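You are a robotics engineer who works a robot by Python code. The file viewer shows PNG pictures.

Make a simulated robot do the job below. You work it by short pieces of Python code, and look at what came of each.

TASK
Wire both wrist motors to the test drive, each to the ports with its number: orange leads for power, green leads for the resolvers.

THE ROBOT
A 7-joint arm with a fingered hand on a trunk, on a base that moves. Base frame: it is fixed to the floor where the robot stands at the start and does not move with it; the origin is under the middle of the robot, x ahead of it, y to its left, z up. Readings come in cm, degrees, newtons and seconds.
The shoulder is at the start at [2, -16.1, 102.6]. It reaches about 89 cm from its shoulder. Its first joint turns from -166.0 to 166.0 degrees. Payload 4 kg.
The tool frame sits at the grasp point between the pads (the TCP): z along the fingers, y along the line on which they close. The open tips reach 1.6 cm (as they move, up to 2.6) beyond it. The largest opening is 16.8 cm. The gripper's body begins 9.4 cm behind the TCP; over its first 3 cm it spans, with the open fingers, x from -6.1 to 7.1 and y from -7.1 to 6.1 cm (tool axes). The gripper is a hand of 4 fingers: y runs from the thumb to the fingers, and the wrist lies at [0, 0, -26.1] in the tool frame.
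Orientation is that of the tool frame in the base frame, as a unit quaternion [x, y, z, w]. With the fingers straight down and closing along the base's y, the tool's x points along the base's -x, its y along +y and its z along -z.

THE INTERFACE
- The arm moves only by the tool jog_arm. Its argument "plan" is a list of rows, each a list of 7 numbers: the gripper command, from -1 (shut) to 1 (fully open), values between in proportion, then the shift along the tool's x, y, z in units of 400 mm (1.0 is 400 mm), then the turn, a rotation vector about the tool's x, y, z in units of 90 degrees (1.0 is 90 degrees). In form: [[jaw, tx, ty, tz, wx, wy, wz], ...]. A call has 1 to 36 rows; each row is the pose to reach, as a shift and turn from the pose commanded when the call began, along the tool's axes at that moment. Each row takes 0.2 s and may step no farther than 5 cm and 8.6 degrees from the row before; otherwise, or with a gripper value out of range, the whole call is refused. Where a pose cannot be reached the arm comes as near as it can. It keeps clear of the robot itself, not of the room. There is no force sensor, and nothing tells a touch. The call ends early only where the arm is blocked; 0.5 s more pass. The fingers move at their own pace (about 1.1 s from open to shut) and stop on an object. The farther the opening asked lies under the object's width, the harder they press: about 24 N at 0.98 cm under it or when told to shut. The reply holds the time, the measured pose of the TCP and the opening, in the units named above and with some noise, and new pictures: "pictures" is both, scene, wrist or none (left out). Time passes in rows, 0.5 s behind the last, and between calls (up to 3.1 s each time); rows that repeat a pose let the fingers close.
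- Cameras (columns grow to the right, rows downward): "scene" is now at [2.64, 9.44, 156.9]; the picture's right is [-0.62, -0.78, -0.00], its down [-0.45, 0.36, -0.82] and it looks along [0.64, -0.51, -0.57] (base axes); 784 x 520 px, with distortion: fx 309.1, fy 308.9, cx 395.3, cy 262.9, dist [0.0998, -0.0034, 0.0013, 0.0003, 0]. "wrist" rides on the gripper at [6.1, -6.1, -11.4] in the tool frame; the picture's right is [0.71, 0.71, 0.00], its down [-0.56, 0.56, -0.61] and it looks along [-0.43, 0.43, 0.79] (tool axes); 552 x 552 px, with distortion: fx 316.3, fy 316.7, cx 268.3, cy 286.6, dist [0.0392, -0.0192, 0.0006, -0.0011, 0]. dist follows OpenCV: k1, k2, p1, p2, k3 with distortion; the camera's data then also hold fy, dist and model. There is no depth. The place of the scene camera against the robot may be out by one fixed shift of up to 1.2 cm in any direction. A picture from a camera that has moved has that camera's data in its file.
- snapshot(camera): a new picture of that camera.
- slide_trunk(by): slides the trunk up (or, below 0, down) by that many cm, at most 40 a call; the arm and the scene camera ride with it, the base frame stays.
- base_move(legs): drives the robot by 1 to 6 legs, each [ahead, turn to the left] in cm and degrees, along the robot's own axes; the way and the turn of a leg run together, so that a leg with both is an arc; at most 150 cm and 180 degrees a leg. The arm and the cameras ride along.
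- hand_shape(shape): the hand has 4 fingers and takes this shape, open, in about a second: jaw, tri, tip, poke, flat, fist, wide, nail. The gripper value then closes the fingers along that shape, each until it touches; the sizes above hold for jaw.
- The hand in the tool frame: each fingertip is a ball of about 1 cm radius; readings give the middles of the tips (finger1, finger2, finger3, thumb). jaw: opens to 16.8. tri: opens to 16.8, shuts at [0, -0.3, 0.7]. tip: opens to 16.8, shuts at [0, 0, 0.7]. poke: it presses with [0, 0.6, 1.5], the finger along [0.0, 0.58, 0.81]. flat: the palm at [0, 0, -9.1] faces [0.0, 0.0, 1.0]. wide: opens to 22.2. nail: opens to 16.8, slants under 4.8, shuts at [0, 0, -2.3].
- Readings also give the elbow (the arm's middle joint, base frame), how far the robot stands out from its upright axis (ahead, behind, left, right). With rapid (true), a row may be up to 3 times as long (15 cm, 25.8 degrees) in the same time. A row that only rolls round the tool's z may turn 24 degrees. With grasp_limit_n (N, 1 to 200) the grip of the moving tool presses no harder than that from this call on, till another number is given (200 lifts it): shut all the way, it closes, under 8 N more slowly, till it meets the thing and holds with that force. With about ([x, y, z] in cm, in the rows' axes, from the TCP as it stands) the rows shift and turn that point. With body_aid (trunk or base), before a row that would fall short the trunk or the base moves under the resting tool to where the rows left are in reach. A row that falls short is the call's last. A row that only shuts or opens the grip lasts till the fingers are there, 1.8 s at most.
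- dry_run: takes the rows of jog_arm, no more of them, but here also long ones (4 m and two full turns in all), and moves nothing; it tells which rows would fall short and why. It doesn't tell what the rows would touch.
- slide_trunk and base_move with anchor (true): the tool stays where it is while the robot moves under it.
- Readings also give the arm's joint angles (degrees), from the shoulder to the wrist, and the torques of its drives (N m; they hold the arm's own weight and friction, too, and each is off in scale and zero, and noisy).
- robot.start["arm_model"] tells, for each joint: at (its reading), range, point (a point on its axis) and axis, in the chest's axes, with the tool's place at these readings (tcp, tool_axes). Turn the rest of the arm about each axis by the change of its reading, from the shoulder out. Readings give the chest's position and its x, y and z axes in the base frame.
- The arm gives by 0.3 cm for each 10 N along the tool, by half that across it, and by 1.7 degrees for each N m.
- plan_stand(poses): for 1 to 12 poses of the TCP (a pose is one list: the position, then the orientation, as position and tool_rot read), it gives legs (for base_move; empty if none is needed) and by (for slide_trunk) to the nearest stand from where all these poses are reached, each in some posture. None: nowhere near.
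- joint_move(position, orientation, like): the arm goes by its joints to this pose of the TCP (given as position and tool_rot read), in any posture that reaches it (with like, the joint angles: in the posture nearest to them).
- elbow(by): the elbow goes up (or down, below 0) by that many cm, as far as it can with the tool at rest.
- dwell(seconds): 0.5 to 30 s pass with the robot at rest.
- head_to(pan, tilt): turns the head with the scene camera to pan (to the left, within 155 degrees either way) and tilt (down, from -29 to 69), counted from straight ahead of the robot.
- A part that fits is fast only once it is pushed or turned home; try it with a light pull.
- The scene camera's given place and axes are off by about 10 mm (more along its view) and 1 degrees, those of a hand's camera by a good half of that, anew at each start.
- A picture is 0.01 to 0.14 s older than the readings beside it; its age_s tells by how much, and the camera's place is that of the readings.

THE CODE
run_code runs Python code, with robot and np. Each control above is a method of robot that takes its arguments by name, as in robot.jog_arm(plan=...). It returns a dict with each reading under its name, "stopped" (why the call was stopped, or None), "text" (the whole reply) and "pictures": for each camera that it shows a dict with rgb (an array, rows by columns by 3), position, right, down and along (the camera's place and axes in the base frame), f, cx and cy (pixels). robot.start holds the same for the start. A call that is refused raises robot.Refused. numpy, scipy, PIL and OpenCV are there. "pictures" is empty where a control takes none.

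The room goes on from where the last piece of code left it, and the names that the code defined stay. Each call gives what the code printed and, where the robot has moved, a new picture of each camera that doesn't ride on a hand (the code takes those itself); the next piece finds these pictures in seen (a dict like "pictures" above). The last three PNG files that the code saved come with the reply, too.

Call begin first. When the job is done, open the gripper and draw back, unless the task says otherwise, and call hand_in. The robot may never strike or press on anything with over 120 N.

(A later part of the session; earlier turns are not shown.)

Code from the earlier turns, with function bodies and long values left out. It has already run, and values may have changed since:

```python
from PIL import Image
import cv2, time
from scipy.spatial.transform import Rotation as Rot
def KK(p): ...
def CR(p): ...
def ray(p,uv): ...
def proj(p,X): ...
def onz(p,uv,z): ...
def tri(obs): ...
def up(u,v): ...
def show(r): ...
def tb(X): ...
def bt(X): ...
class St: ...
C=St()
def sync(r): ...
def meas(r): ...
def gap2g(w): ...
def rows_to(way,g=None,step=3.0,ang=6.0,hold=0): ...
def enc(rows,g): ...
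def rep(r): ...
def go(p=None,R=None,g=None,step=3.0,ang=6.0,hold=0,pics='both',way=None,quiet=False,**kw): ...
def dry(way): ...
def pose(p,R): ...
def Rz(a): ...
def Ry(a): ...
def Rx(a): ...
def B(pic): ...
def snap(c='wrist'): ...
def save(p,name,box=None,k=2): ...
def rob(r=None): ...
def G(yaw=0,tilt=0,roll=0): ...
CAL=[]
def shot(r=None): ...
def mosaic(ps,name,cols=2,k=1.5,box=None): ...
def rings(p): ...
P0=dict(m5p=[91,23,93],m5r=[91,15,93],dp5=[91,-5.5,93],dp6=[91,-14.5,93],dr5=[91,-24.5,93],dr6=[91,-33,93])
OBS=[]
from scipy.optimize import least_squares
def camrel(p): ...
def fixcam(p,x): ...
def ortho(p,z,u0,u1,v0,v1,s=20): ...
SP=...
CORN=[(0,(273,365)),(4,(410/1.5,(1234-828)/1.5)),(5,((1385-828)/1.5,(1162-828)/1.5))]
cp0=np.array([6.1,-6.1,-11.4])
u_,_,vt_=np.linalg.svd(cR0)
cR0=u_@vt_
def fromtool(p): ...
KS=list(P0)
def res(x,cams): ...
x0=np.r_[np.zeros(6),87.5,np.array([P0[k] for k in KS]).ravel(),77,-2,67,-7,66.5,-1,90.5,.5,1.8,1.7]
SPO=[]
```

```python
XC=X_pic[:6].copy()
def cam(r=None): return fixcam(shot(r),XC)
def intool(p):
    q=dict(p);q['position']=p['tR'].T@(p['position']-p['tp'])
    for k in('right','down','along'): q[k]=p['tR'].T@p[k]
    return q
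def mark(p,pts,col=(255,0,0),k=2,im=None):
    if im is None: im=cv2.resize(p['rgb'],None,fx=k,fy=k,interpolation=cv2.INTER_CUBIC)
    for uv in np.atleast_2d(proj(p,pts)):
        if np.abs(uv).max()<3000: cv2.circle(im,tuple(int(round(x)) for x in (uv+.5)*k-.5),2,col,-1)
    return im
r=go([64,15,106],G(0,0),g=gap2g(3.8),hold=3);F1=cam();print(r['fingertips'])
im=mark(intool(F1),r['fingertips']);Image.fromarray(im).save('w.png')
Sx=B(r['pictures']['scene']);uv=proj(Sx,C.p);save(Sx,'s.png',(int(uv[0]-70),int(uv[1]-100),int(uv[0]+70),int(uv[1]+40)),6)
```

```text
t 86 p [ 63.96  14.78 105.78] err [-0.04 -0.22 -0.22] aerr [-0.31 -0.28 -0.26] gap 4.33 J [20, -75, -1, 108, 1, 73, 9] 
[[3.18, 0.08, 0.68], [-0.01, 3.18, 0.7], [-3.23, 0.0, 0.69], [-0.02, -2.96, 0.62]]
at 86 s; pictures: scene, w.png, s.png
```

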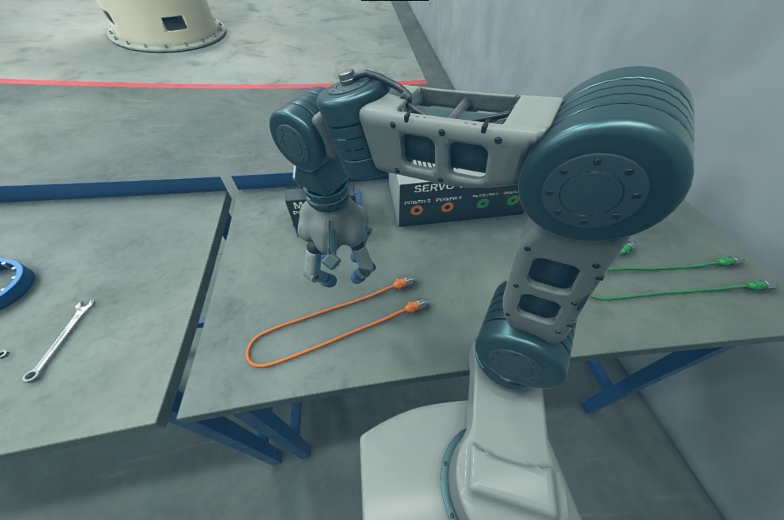

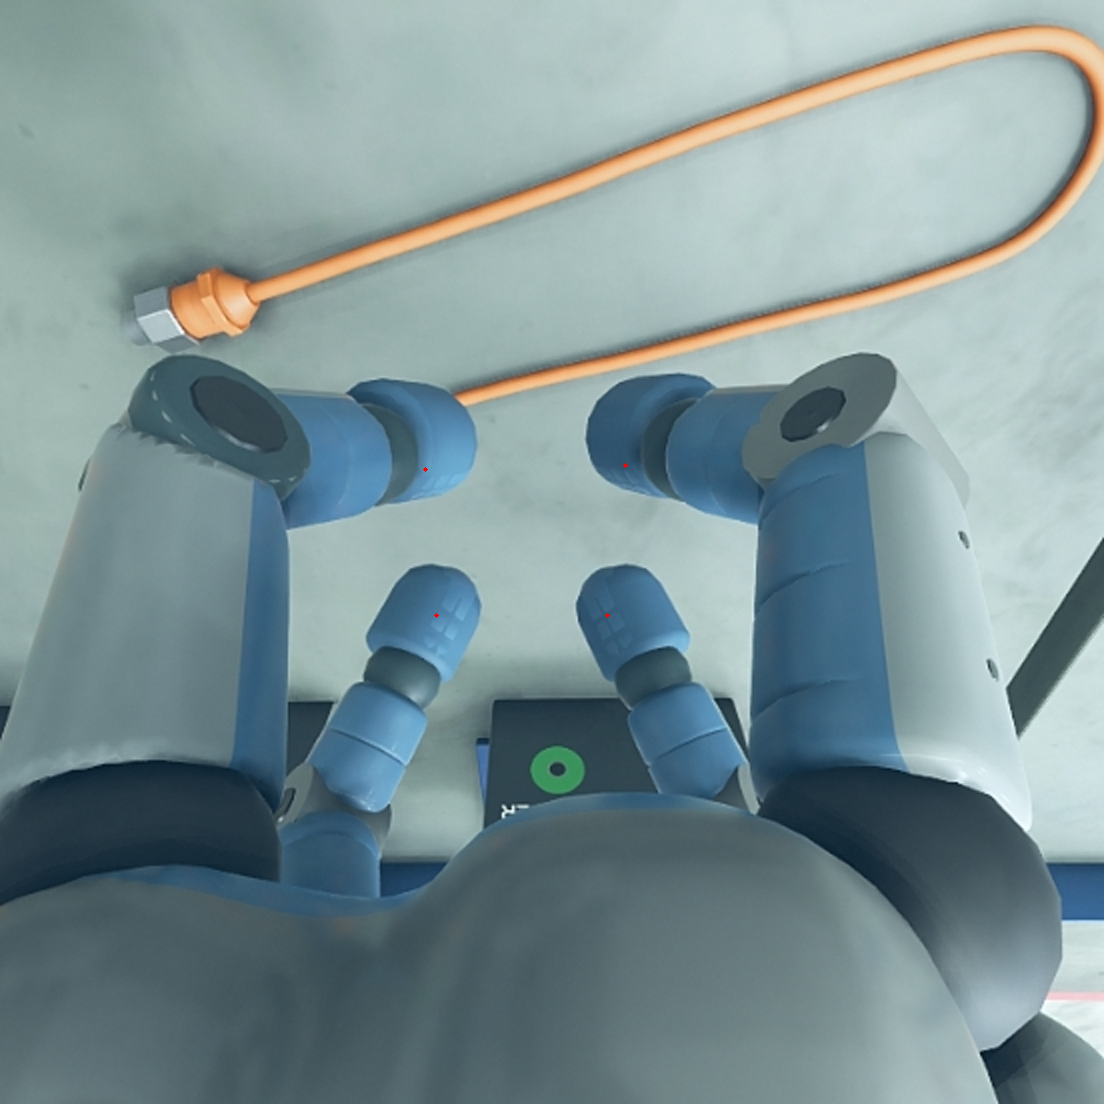

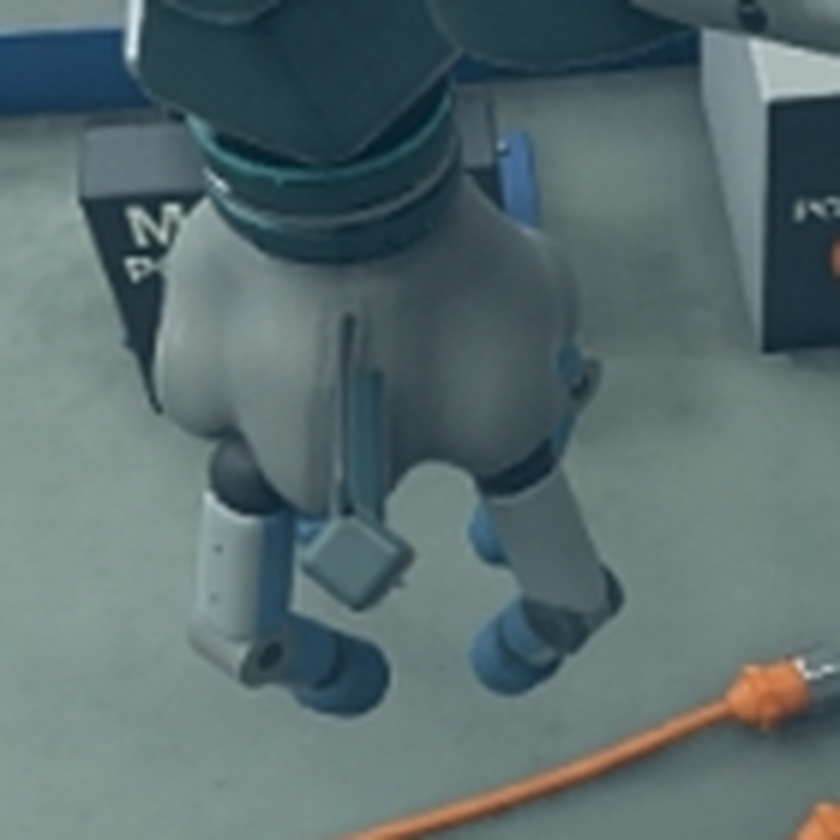

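```python
r=go(hold=3);F1=cam();print(r['fingertips']);q=intool(F1);print(q['position'])
im=mark(q,r['fingertips']);Image.fromarray(im).save('w.png')
def onplane(p,uv,n,d0):
    o,d=ray(p,uv);n=np.array(n,float);return o+d*(d0-o@n)/(d@n)
for off in (0.9,1.1):
    print(onplane(q,(812/2,413/2),[0,1,0],-off),onplane(q,(238/2,415/2),[1,0,0],off))
```

```text
t 87 p [ 63.97  14.77 105.78] err [-0.03 -0.23 -0.22] aerr [-0.31 -0.28 -0.26] gap 3.72 J [20, -75, -1, 108, 1, 73, 9] 
[[2.92, 0.06, 0.72], [0.01, 2.8, 0.71], [-2.81, -0.07, 0.7], [-0.04, -2.77, 0.73]]
[  6.62  -6.03 -11.85]
[ 6.69 -0.9  -3.74] [ 0.9  -6.33 -3.38]
[ 6.69 -1.1  -4.05] [ 1.1  -6.32 -3.68]
at 87 s; pictures: scene, w.png
```

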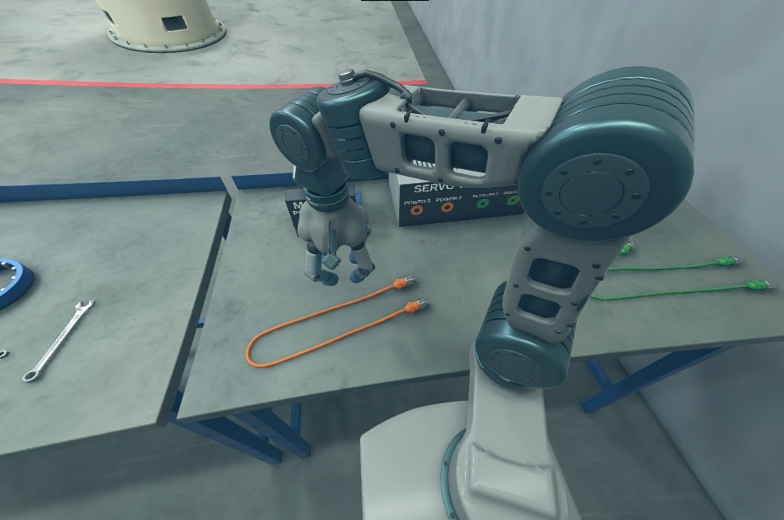

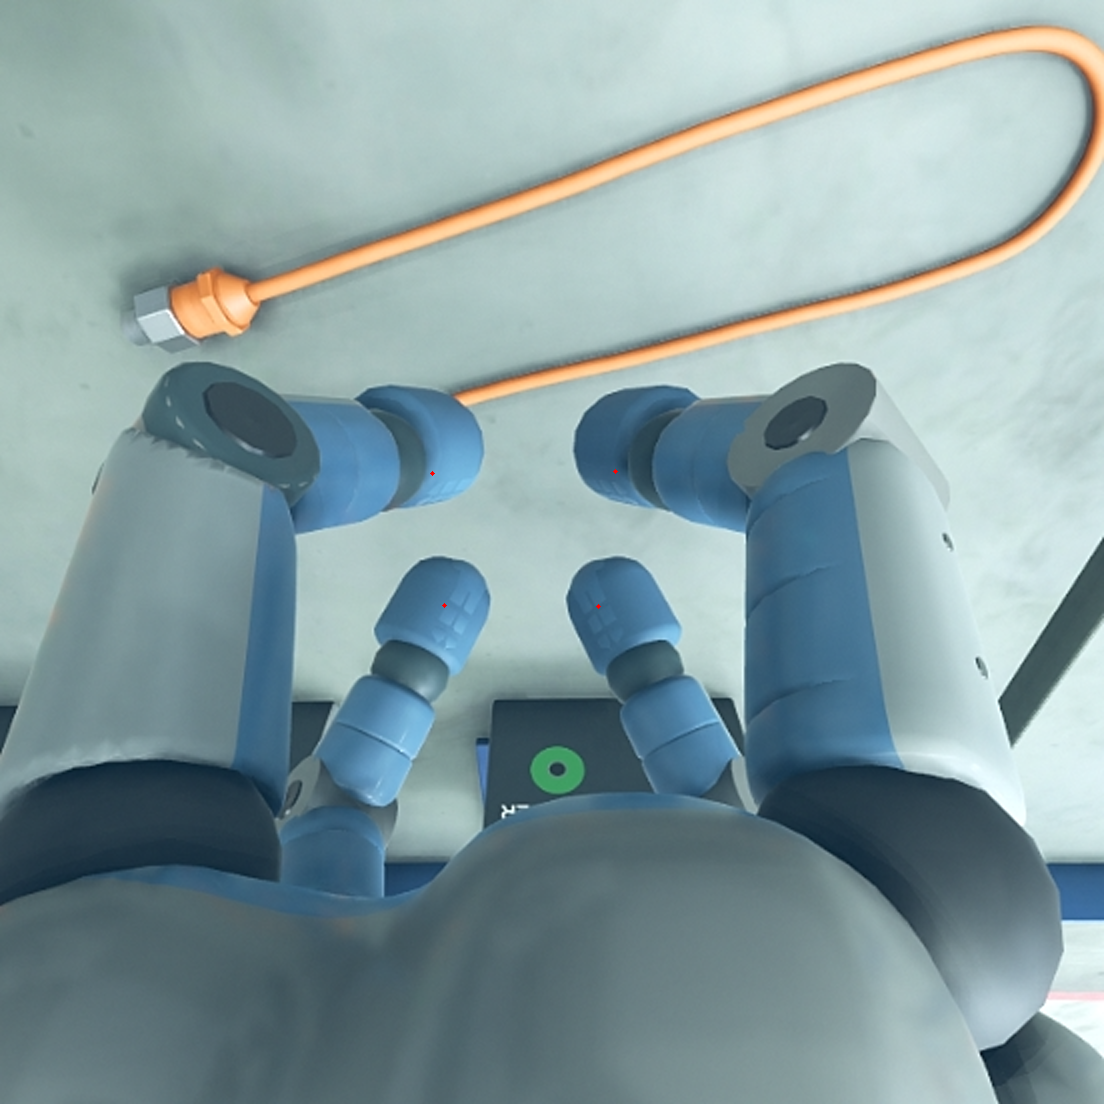

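```python
CC=[fixcam(p,XC) for p in CAL]
print(tri([(CC[0],(304,158)),(CC[1],(325.5,176)),(CC[2],(321/1.5,240/1.5)),(CC[3],((1377-828)/1.5,322/1.5))]))
def orthoax(p,o,yaw,z,L=(-5,5),W=2.5,s=80,grid=True):
    a=Rz(yaw)[:,0];b=Rz(yaw)[:,1]
    ww,ll=np.meshgrid(np.arange(W,-W,-1/s),np.arange(L[0],L[1],1/s),indexing='ij')
    X=np.array([o[0],o[1],z])+ll.reshape(-1,1)*a+ww.reshape(-1,1)*b
    uv=proj(p,X).astype('f4');im=cv2.remap(p['rgb'],uv[:,0].reshape(ll.shape),uv[:,1].reshape(ll.shape),cv2.INTER_CUBIC)
    if grid:
        for l in range(int(np.ceil(L[0])),int(L[1])+1):
            x=int((l-L[0])*s);cv2.line(im,(x,0),(x,12),(255,0,0),1);cv2.line(im,(x,im.shape[0]-12),(x,im.shape[0]),(255,0,0),1);cv2.putText(im,str(l),(x+2,24),0,0.45,(255,0,0))
        for x in range(0,im.shape[1],12): cv2.line(im,(x,int(W*s)),(x+3,int(W*s)),(0,0,255),1)
    return im
mosaic([orthoax(CC[i],(62.7,2.7),-75,88.95,L=(-2,8)) for i in (0,1,2,3)],'w.png',k=1)
```

```text
(array([62.47,  2.95, 88.7 ]), array([0.15, 0.08, 0.07, 0.09]))
at 87 s; pictures: w.png
```

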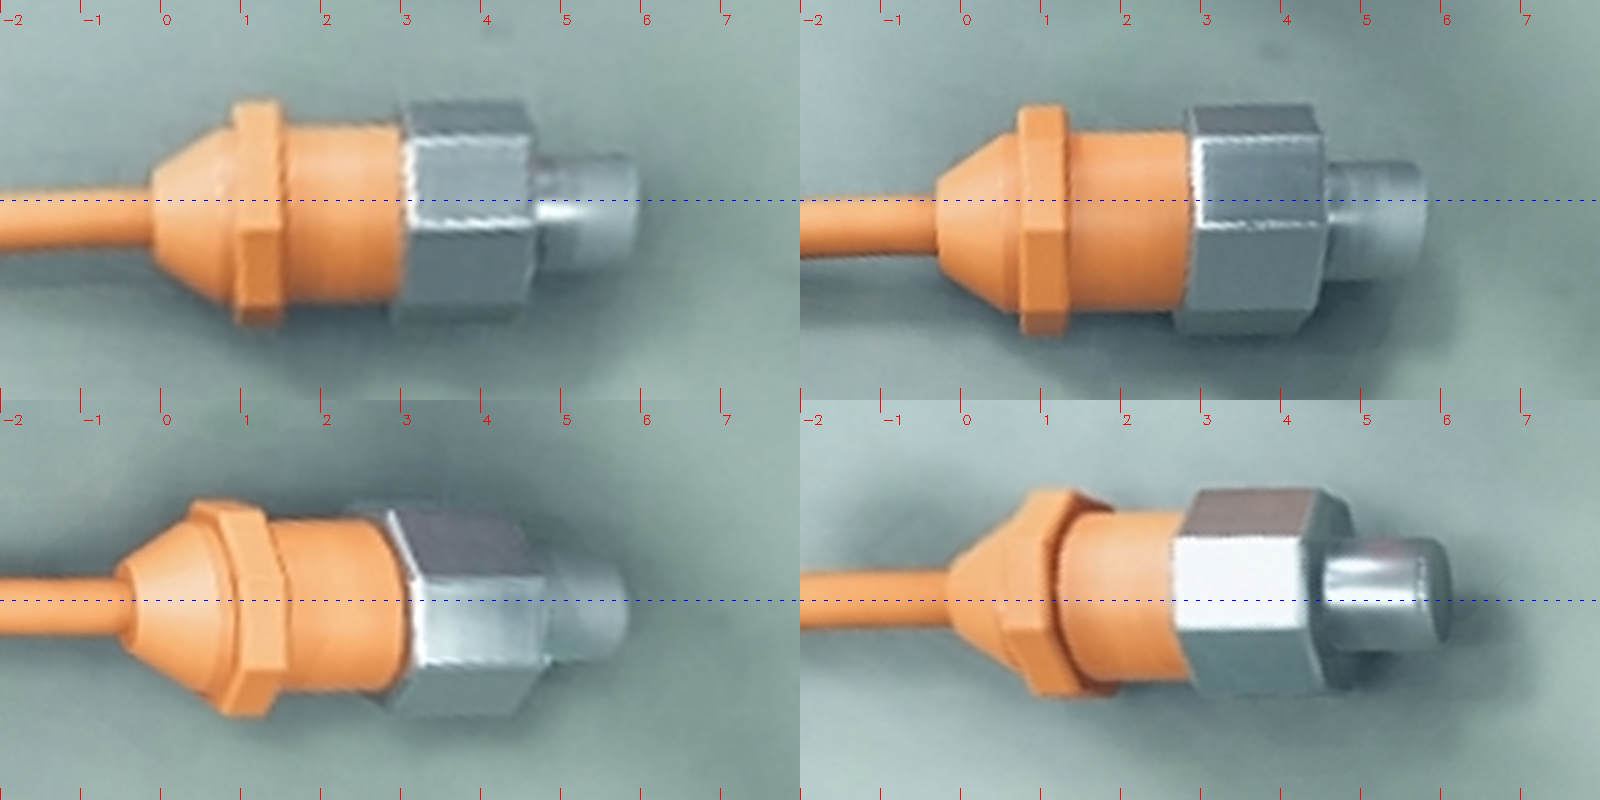

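```python
r=go(way=[([66,-10,100],G(-30,0)),([66,-12,91],G(-30,0))],g=gap2g(5.5),hold=2,pics='none')
for z in np.arange(90.2,88.7,-0.15):
    r=go([66,-12,z],pics='none',hold=1,quiet=True);p,R=meas(r);tp=np.array(r['fingertips'])
    print('%.2f'%z,p,(p+tp@R.T)[:,2],r['finger_gap'],r['joint torques'])
    if p[2]-z>0.12: break
r=go([66,-12,94],pics='none')
```

```text
t 91 p [ 66.02 -12.    90.84] err [ 0.02 -0.   -0.16] aerr [-0.1   0.06  0.38] gap 5.44 J [54, -67, 5, 135, 0, 41, -2] 
90.20 [ 65.98 -12.05  89.91] [89.18 89.26 89.22 89.28] 5.44 [-0.44, -0.15, -9.11, -4.66, 0.06, -0.05, -0.03]
90.05 [ 66.   -12.09  89.87] [89.14 89.22 89.18 89.24] 5.44 [-0.61, -0.08, -9.42, -4.6, 0.04, -0.03, 0.0]
89.90 [ 66.07 -11.89  89.75] [89.02 89.1  89.06 89.12] 5.44 [-0.49, -0.06, -8.67, -4.28, -0.07, -0.03, 0.02]
89.75 [ 66.07 -11.89  89.74] [89.01 89.11 89.05 89.09] 5.5 [-0.57, -0.23, -7.8, -3.85, -0.03, 0.01, 0.01]
89.60 [ 66.07 -11.89  89.73] [89.   89.1  89.04 89.08] 5.52 [-0.65, -0.17, -6.65, -3.44, -0.06, -0.07, 0.02]
t 94 p [ 65.95 -11.95  93.93] err [-0.05  0.05 -0.07] aerr [-0.1   0.06  0.38] gap 5.49 J [53, -67, 0, 133, 0, 47, -2]
at 94 s; pictures: scene
```

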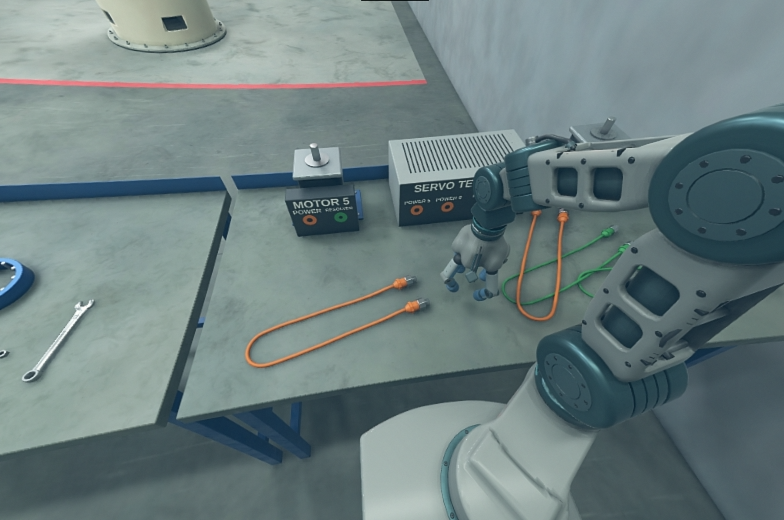

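```python
cp0=np.mean([camrel(p)[0] for p in CAL],0)
Fraw=dict(F1);Fraw['position']=cp0;Fraw['right'],Fraw['down'],Fraw['along']=cR0.T
tipsF=np.array([[2.92,0.06,0.72],[0.01,2.8,0.71],[-2.81,-0.07,0.7],[-0.04,-2.77,0.73]])
def res2(x,cams):
    q=fixcam(Fraw,x[:6]);uv=proj(q,tipsF);d=np.linalg.norm(tipsF-q['position'],axis=1);rp=0.94/d*316
    e=[(uv[1,0]+uv[2,0])/2-264,(uv[0,0]+uv[3,0])/2-264,(uv[1,1]-rp[1]+uv[2,1]-rp[2])/2-278.3,(uv[0,1]+rp[0]+uv[3,1]+rp[3])/2-252.3,(x[6]-88.1)/0.15]
    return np.r_[res(x,cams),np.array(e)*1.0]
SPO=[o for o in SPO if not(o[0]==2 and o[1]=='a')]
for nm,cams in (('pic',CAL),('tool',[fromtool(p) for p in CAL])):
    f=least_squares(res2,X_pic,args=(cams,),loss='soft_l1');print(nm,np.sqrt(np.mean(f.fun**2)),np.sqrt(np.mean(f.fun[:len(OBS)*3]**2)),f.x[:7],f.x[33:]);print(f.x[7:25].reshape(6,3),f.fun[-5:])
    globals()['X2_'+nm]=f.x
```

```text
pic 1.215846848409488 0.4855136278762854 [ 0.3   0.14 -0.47 -0.25 -0.22 -0.34 88.04] [1.68 1.71]
[[ 89.54  24.31  93.94]
 [ 89.66  16.37  93.98]
 [ 90.05  -4.24  93.92]
 [ 90.25 -12.7   93.91]
 [ 90.52 -22.75  93.92]
 [ 90.53 -31.21  94.02]] [-0.82  0.52  2.55 -0.56 -0.37]
tool 1.3074434491505138 0.6641757684819819 [ 0.25  0.22 -0.46 -0.12 -0.28 -0.34 88.11] [1.68 1.72]
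[[ 89.76  24.22  93.83]
 [ 89.86  16.2   93.88]
 [ 90.03  -4.35  93.99]
 [ 90.2  -12.79  93.98]
 [ 90.44 -22.79  93.92]
 [ 90.77 -31.31  93.88]] [ 0.45  1.96  1.72 -1.68  0.05]
at 94 s; pictures: none, as the robot has not moved
```

```python
XC=X2_pic[:6].copy();ZT=88.05
SOCK={k:X2_pic[7:25].reshape(6,3)[i] for i,k in enumerate(KS)}
CC=[fixcam(p,XC) for p in CAL]
# dims: t barrel front, t flange front, t flange back, t cone start, t boot end, r barrel, r flange, r boot end, nut r, nose r, nose len
DIM={'o':np.array([-1.6,-3.15,-3.7,-3.85,-4.75,1.06,1.4,0.5,1.38,0.7,1.3])}
def PR(x): return Rz(x[3])@Ry(-x[4])@Rx(x[5])
def circ(t,r,n): a=np.arange(n)*2*np.pi/n;return np.c_[np.full(n,t),r*np.cos(a),r*np.sin(a)]
def parts(D):
    return [np.r_[circ(D[0],D[5],32),circ(D[3],D[5],32),circ(D[4],D[7],32)],np.r_[circ(D[1],D[6],6),circ(D[2],D[6],6)],np.r_[circ(D[0],D[8],6),circ(0,D[8],6)],np.r_[circ(0,D[9],32),circ(D[10],D[9],32)]]
def hulls(p,x,D):
    out=[]
    for P in parts(D):
        uv=proj(p,x[:3]+P@PR(x).T);h=cv2.convexHull(uv.astype('f4'),returnPoints=False)[:,0];out.append(uv[h])
    return out
def sdist(H,q):
    e=np.roll(H,-1,0)-H;n=np.c_[e[:,1],-e[:,0]];n/=np.linalg.norm(n,axis=1)[:,None]+1e-9
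    if ((H.mean(0)-H)*n).sum(1).mean()>0: n=-n
    return ((q[:,None]-H[None])*n[None]).sum(2).max(1)
def colscore(p,col):
    im=p['rgb'].astype('f4');R_,G_,B_=im[...,0],im[...,1],im[...,2]
    return (R_-B_) if col=='o' else (G_-(R_+B_)/2)
def contourpts(p,col,x,D,tol=6):
    sc=colscore(p,col);th=42 if col=='o' else 30
    s4=cv2.resize(sc,None,fx=4,fy=4,interpolation=cv2.INTER_CUBIC)
    cs,_=cv2.findContours((s4>th).astype('u1'),cv2.RETR_LIST,cv2.CHAIN_APPROX_NONE)
    q=(np.vstack([c[:,0] for c in cs if len(c)>40])[::4]+.5)/4-.5
    im=p['rgb'].astype('f4');blue=cv2.dilate(((im[...,2]-im[...,0]>42)&(im[...,2]>im[...,1]+8)).astype('u1'),np.ones((7,7),'u1'))
    q=q[blue[np.round(q[:,1]).astype(int).clip(0,551),np.round(q[:,0]).astype(int).clip(0,551)]==0]
    H=hulls(p,x,D);d=np.minimum(sdist(H[0],q),sdist(H[1],q));q=q[np.abs(d)<tol]
    # leave out the cord
    cb=np.r_[circ(D[4]+.05,.45,12),circ(D[4]-2,.6,12)];uv=proj(p,x[:3]+cb@PR(x).T);Hc=uv[cv2.convexHull(uv.astype('f4'),returnPoints=False)[:,0]]
    return q[sdist(Hc,q)>0.5]
def fitplug(ps,col,x0,sig=(9,9,9,90,90,90),fitD=False,tols=(14,6,3,2),D=None,extra=None):
    D=DIM[col].copy() if D is None else D.copy();x=np.array(x0,float);x0=x.copy();sig=np.array(sig,float);D0=D.copy()
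    for tol in tols:
        Q=[contourpts(p,col,x,D,tol) for p in ps]
        def f(y):
            DD=D.copy()
            if fitD: DD[1:8]=y[6:13]
            o=[]
            for p,q in zip(ps,Q):
                if len(q): H=hulls(p,y[:6],DD);o.append(np.minimum(sdist(H[0],q),sdist(H[1],q))*0.4)
            o.append((y[:6]-x0)/sig)
            if fitD: o.append((y[6:]-D0[1:8])/0.5)
            if extra: o.append(extra(y[:6]))
            return np.concatenate(o)
        ff=least_squares(f,np.r_[x,D[1:8]] if fitD else x,loss='soft_l1',f_scale=0.5,diff_step=None,x_scale=np.r_[.1,.1,.1,2,2,4,[.1]*7][:13 if fitD else 6]);x=ff.x[:6]
        if fitD: D[1:8]=ff.x[6:]
    print('fit',x,'n',[len(q) for q in Q],'rms px %.2f'%(np.sqrt(np.mean(ff.fun[:sum(len(q) for q in Q)]**2))/.4), D if fitD else '')
    return (x,D) if fitD else x
def overlay(p,x,col,k=5,half=60,pts=None,D=None,ring=None):
    D=DIM[col] if D is None else D
    c=proj(p,x[:3]+PR(x)[:,0]*-1.5);x0,y0=int(c[0]-half),int(c[1]-half)
    im=np.array(Image.fromarray(p['rgb']).crop((x0,y0,x0+2*half,y0+2*half)).resize((2*half*k,2*half*k),Image.BICUBIC))
    f=lambda uv:((np.atleast_2d(uv)-[x0,y0]+.5)*k-.5)
    for H in hulls(p,x,D): cv2.polylines(im,[(f(H)*16).astype(np.int32)],True,(255,0,255),1,cv2.LINE_AA,4)
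    if ring is not None:
        for rr in (1.7,D[9]+.03): cv2.polylines(im,[(f(proj(p,ring+circ(0,rr,48)))*16).astype(np.int32)],True,(255,255,0),1,cv2.LINE_AA,4)
    if pts is not None:
        for uv in f(proj(p,pts)): cv2.circle(im,tuple(uv.astype(int).tolist()),3,(255,0,0),-1)
    return im[::-1,::-1].copy()
xa=np.r_[np.array([62.5,2.9,89.25])+Rz(-75)[:,0]*4.75,-75,0,0]
xa,Dn=fitplug(CC[:4],'o',xa,fitD=True)
mosaic([overlay(p,xa,'o',D=Dn,half=70) for p in CC[:4]],'w.png',k=1)
```

```text
fit [ 63.84  -1.57  89.18 -74.71   1.52   4.95] n [106, 185, 164, 36] rms px 0.90 [-1.6  -3.07 -3.65 -3.91 -4.89  1.03  1.38  0.35  1.38  0.7   1.3 ]
at 94 s; pictures: w.png
```

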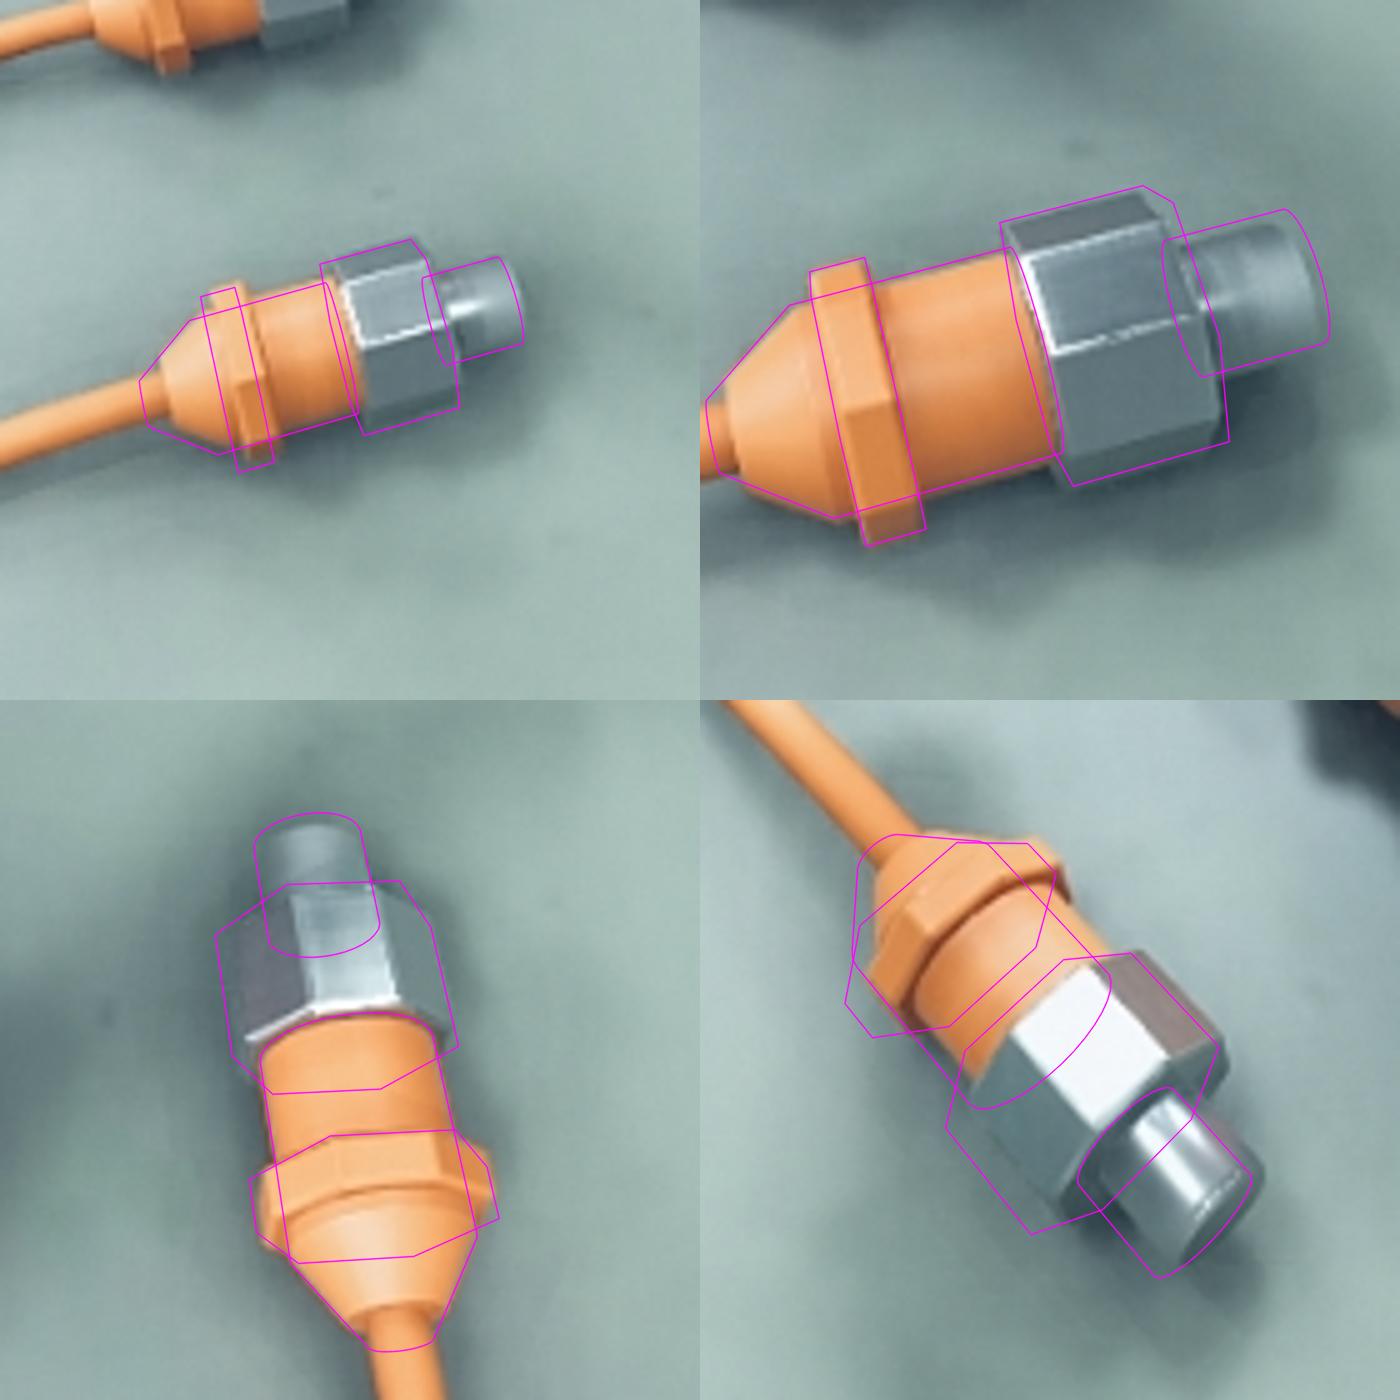

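```python
DIM['o']=np.array([-1.6,-3.08,-3.65,-3.88,-4.75,1.04,1.38,0.48,1.34,0.68,1.27])
def parts(D):
    return [np.r_[circ(D[0],D[5],32),circ(D[3],D[5],32),circ(D[4],D[7],32)],np.r_[circ(D[1],D[6],6),circ(D[2],D[6],6)],np.r_[circ(D[0],D[8]*.96,24),circ(0,D[8]*.96,24)],np.r_[circ(0,D[9],32),circ(D[10],D[9],32)]]
def grasp_pose(x,tf,th,z,fw=2.35):
    a=Rz(x[3])[:,0];p=x[:3]+a*(tf-fw);p[2]=z;return p,G(x[3],th)
p,R=grasp_pose(xa,-3.35,8,93.5)
r=go(way=[([64,-5,98],G(-50,4)),(p+[0,0,2],R),(p,R)],g=gap2g(6.2),hold=2)
c=cam();xa=fitplug([c],'o',xa,sig=(9,9,.03,90,1,90))
Image.fromarray(overlay(c,xa,'o',half=100)).save('w.png')
```

```text
t 96 p [62.29  3.82 93.33] err [-0.05 -0.11 -0.17] aerr [-0.27 -0.03 -0.1 ] gap 6.14 J [25, -78, -2, 137, 10, 49, 75] 
fit [ 63.97  -1.6   89.18 -74.22   1.67  20.87] n [128] rms px 0.63
at 97 s; pictures: scene, w.png
```

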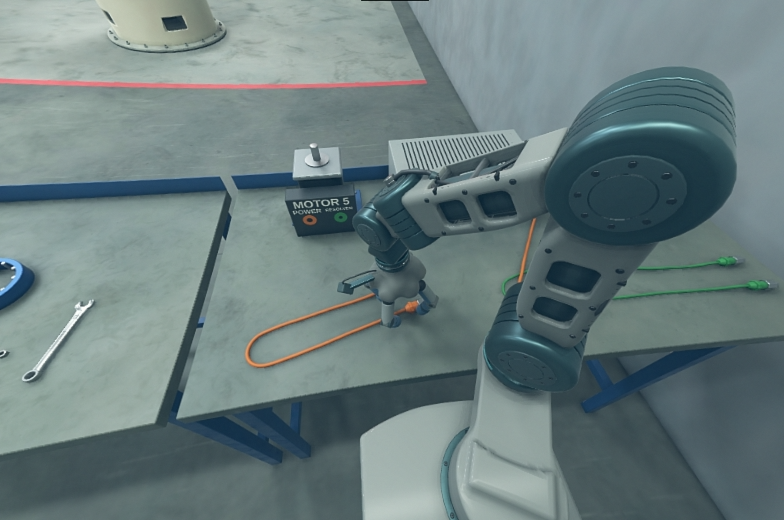

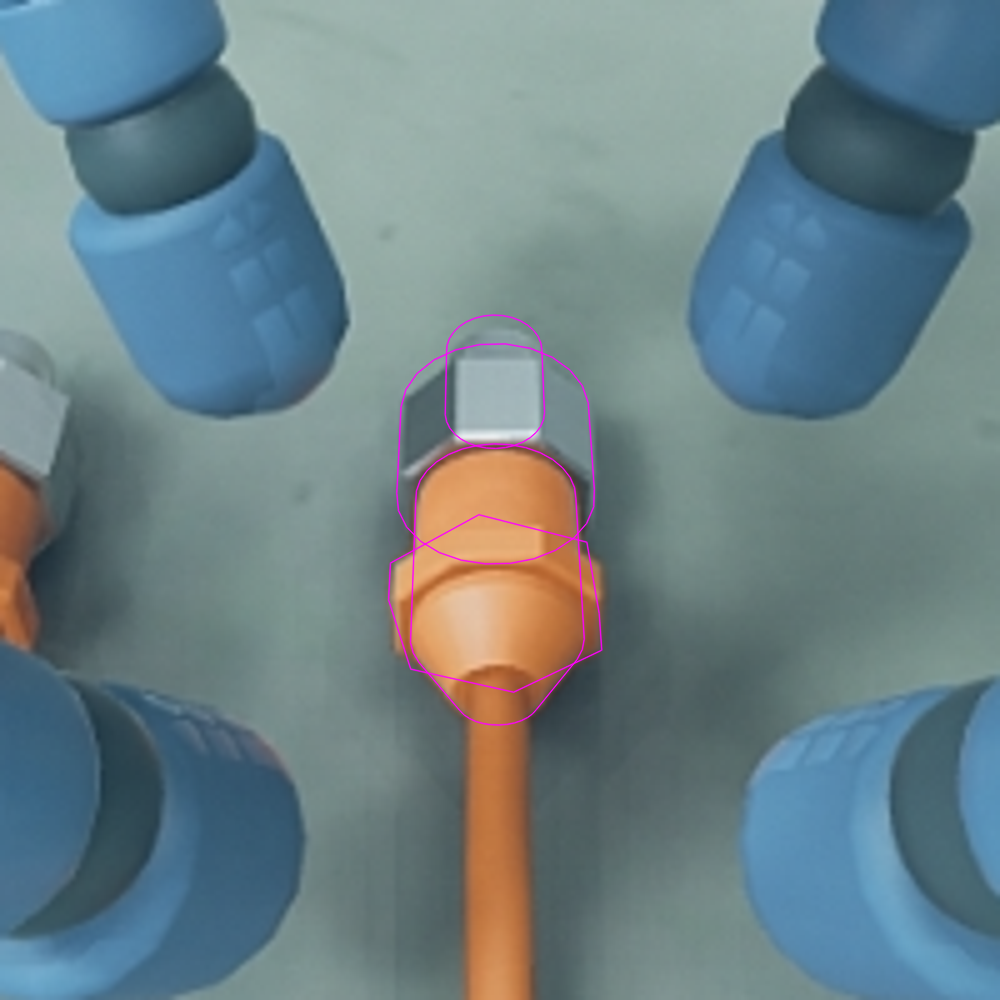

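```python
def octo(t,r): a=(np.arange(8)+.5)*np.pi/4;return np.c_[np.full(8,t),r*np.cos(a),r*np.sin(a)]
def parts(D):
    return [np.r_[circ(D[0],D[5],32),circ(D[3],D[5],32),circ(D[4],D[7],32)],np.r_[octo(D[1],D[6]),octo(D[2],D[6])],np.r_[octo(D[0],D[8]),octo(0,D[8])],np.r_[circ(0,D[9],32),circ(D[10],D[9],32)]]
xa[5]=0;xa[4]=0
xa=fitplug([c],'o',xa,sig=(9,9,.03,90,1,2))
p,R=grasp_pose(xa,-3.35,8,90.25)
e=meas(C.r)[0]-C.p;e[2]=0
r=go(p-e,R,step=1,hold=2)
c=cam();xa=fitplug([c],'o',xa,sig=(9,9,.05,90,1,2))
def tipsW(r=None):
    r=r or C.r;p,R=meas(r);return p+np.array(r['fingertips'])@R.T
def inplug(x,P): return (P-x[:3])@(Rz(x[3])@Ry(-x[4]))
print(inplug(xa,tipsW()),r['joint torques'])
Image.fromarray(overlay(c,xa,'o',half=100,pts=tipsW())).save('w.png')
```

```text
fit [ 63.97  -1.65  89.17 -74.53   2.33   0.09] n [127] rms px 0.47 
t 98 p [62.33  3.99 90.16] err [-0.18  0.03 -0.09] aerr [ 0.12 -0.14 -0.16] gap 6.17 J [24, -76, 4, 139, 9, 42, 76] 
fit [ 63.91  -1.77  89.15 -74.57   3.51  -0.09] n [137] rms px 0.41 
[[-8.69  2.73  0.5 ]
 [-3.01  2.8   0.87]
 [-3.01 -2.82  0.84]
 [-8.78 -2.83  0.44]] [-0.14, -0.12, -7.63, -3.63, 0.08, -0.1, 0.01]
at 98 s; pictures: scene, w.png
```

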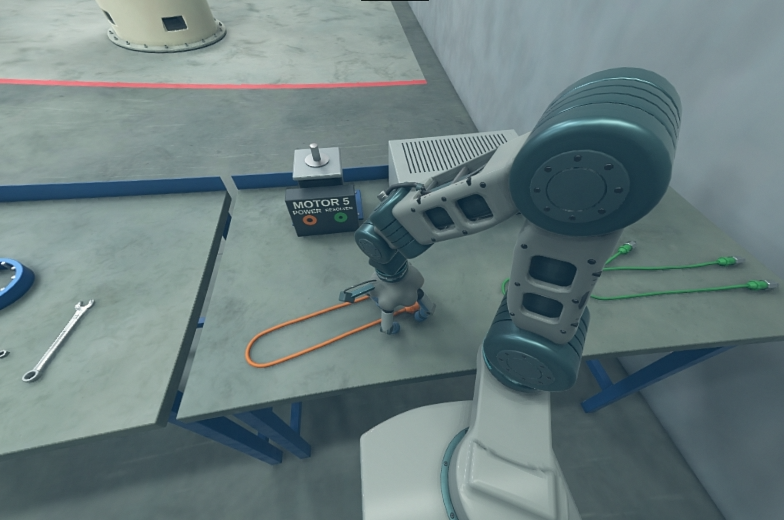

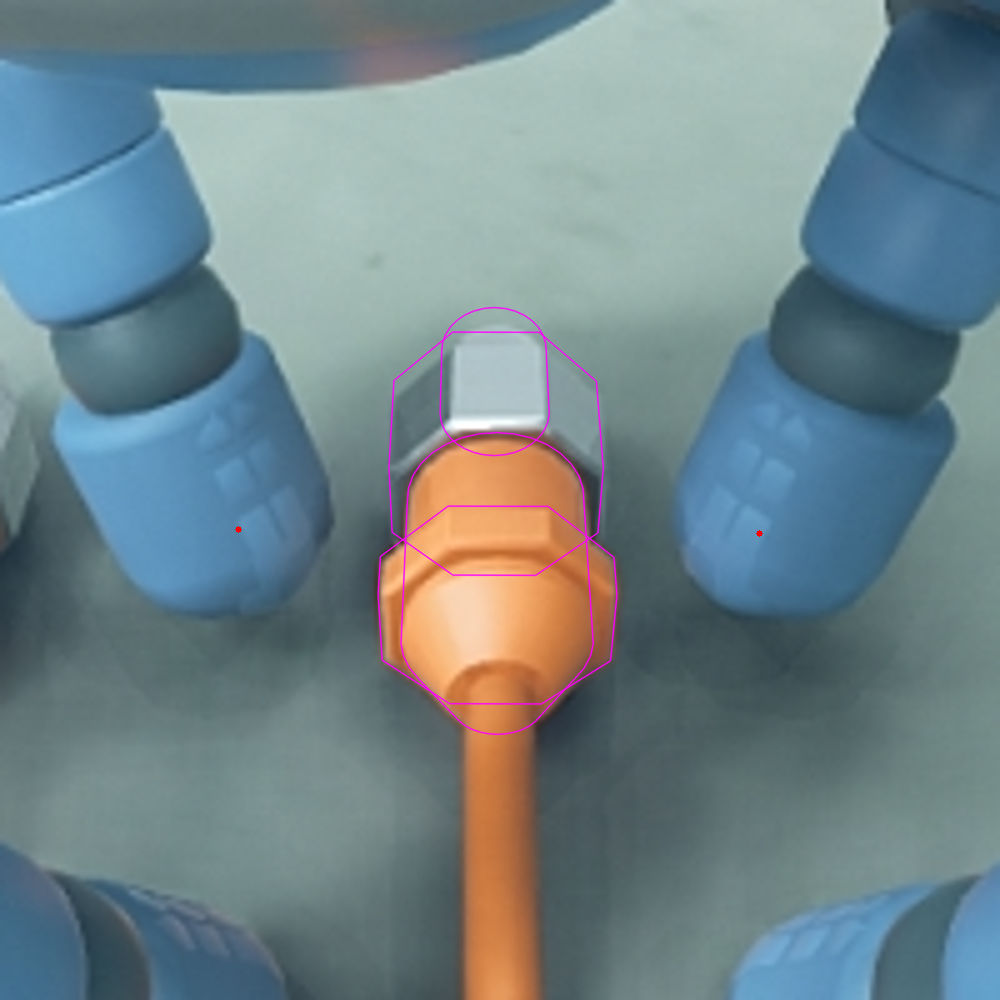

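```python
REF=c
def fitdims(ps,col,x0,z,free=(1,2,3,4,5,6,7)):
    D=DIM[col].copy();D0=D.copy();xs=[np.array(x0,float) for p in ps];free=list(free)
    for x in xs: x[2]=z;x[4]=0;x[5]=0
    for tol in (6,3,2):
        Q=[contourpts(p,col,x,D,tol) for p,x in zip(ps,xs)]
        def un(y):
            DD=D.copy();DD[free]=y[:len(free)];w=y[len(free):].reshape(-1,3);return DD,[np.array([a,b,z,cc,0,0]) for a,b,cc in w]
        def f(y):
            DD,X=un(y);o=[(y[:len(free)]-D0[free])/.3]
            for p,q,x in zip(ps,Q,X): H=hulls(p,x,DD);o.append(np.minimum(sdist(H[0],q),sdist(H[1],q)))
            return np.concatenate(o)
        ff=least_squares(f,np.r_[D[free],np.ravel([[x[0],x[1],x[3]] for x in xs])],loss='soft_l1',f_scale=.5);D,xs=un(ff.x)
    print(D,np.array(xs),np.sqrt(np.mean(ff.fun**2)));return D,xs
Dn,xs=fitdims([c,CC[1],CC[2],CC[0]],'o',xa,89.27)
mosaic([overlay(p,x,'o',D=Dn,half=60) for p,x in zip([c,CC[1],CC[2],CC[0]],xs)],'w.png',k=1)
```

```text
[-1.6  -3.06 -3.6  -3.84 -4.73  1.02  1.32  0.45  1.34  0.68  1.27] [[ 63.82  -1.42  89.27 -74.64   0.     0.  ]
 [ 63.74  -1.52  89.27 -74.47   0.     0.  ]
 [ 63.86  -1.49  89.27 -74.77   0.     0.  ]
 [ 63.94  -1.66  89.27 -73.86   0.     0.  ]] 0.39306439622964023
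at 98 s; pictures: w.png
```

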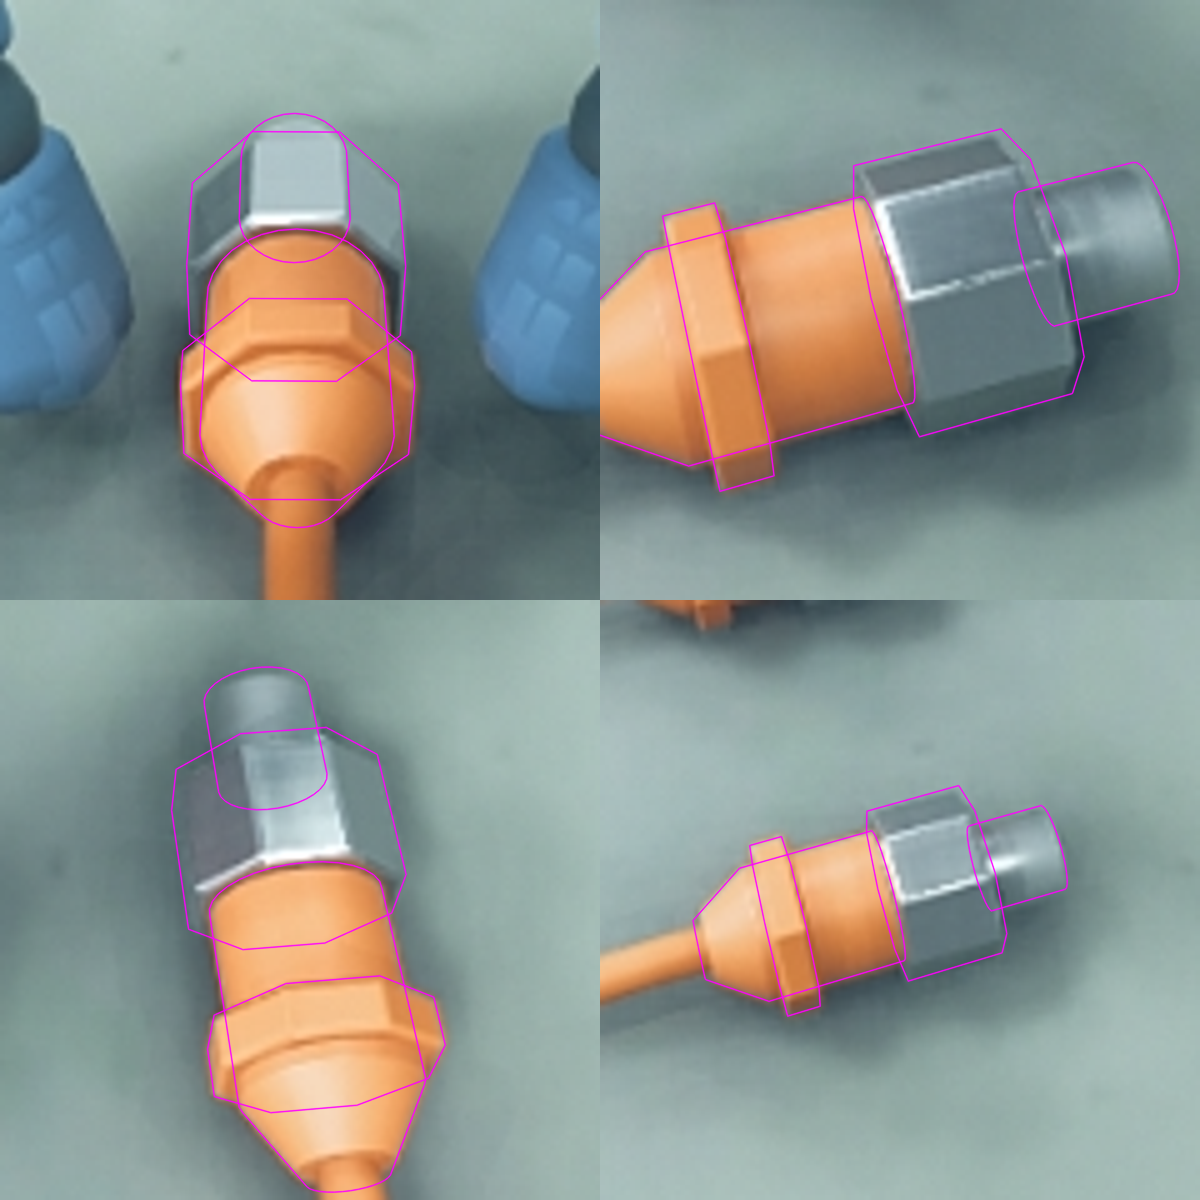

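```python
DIM['o']=Dn.copy();DIM['o'][8]=1.32;xa=xs[0]
r=go(g=-1,hold=4,grasp_limit_n=7);c1=cam();x1=fitplug([c1],'o',xa,sig=(9,9,.1,90,3,5));print(inplug(x1,tipsW()),r['fingertips']);t1=tipsW()
r=go(g=-1,hold=4,grasp_limit_n=200);c2=cam();x2=fitplug([c2],'o',x1,sig=(9,9,.1,90,3,5));print(inplug(x2,tipsW()),r['fingertips'],r['joint torques'])
mosaic([overlay(c1,x1,'o',half=80,pts=t1),overlay(c2,x2,'o',half=80,pts=tipsW())],'w.png',k=1)
```

```text
t 99 p [62.44  3.96 89.94] err [-0.06  0.   -0.31] aerr [-0.04 -0.13 -0.16] gap 3.01 J [24, -77, 4, 139, 9, 42, 76] 
fit [ 63.86  -1.66  89.22 -73.79   4.9   -0.91] n [110] rms px 0.48 
[[-7.33  1.94  0.49]
 [-3.47  2.26  0.62]
 [-3.63 -1.95  0.81]
 [-7.13 -1.21  0.38]] [[2.4, 0.02, 0.63], [-0.06, 3.02, 0.71], [-2.98, -0.02, 0.52], [0.0, -2.03, 0.75]]
t 101 p [62.44  3.96 89.95] err [-0.06  0.   -0.3 ] aerr [-0.04 -0.13 -0.16] gap 1.28 J [24, -77, 4, 139, 9, 42, 76] 
fit [ 63.51  -2.23  89.22 -83.01   4.87  -0.95] n [28] rms px 0.16 
[[-7.4   0.61  0.53]
 [-5.2   0.89  1.25]
 [-5.06 -1.11  1.31]
 [-6.86 -1.15  0.48]] [[1.55, -0.02, 0.68], [-0.07, 1.55, 0.09], [-1.38, 0.03, -0.01], [0.06, -1.11, 0.72]] [-0.34, -0.31, -8.65, -4.57, 0.3, 0.08, 0.0]
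at 101 s; pictures: scene, w.png
```

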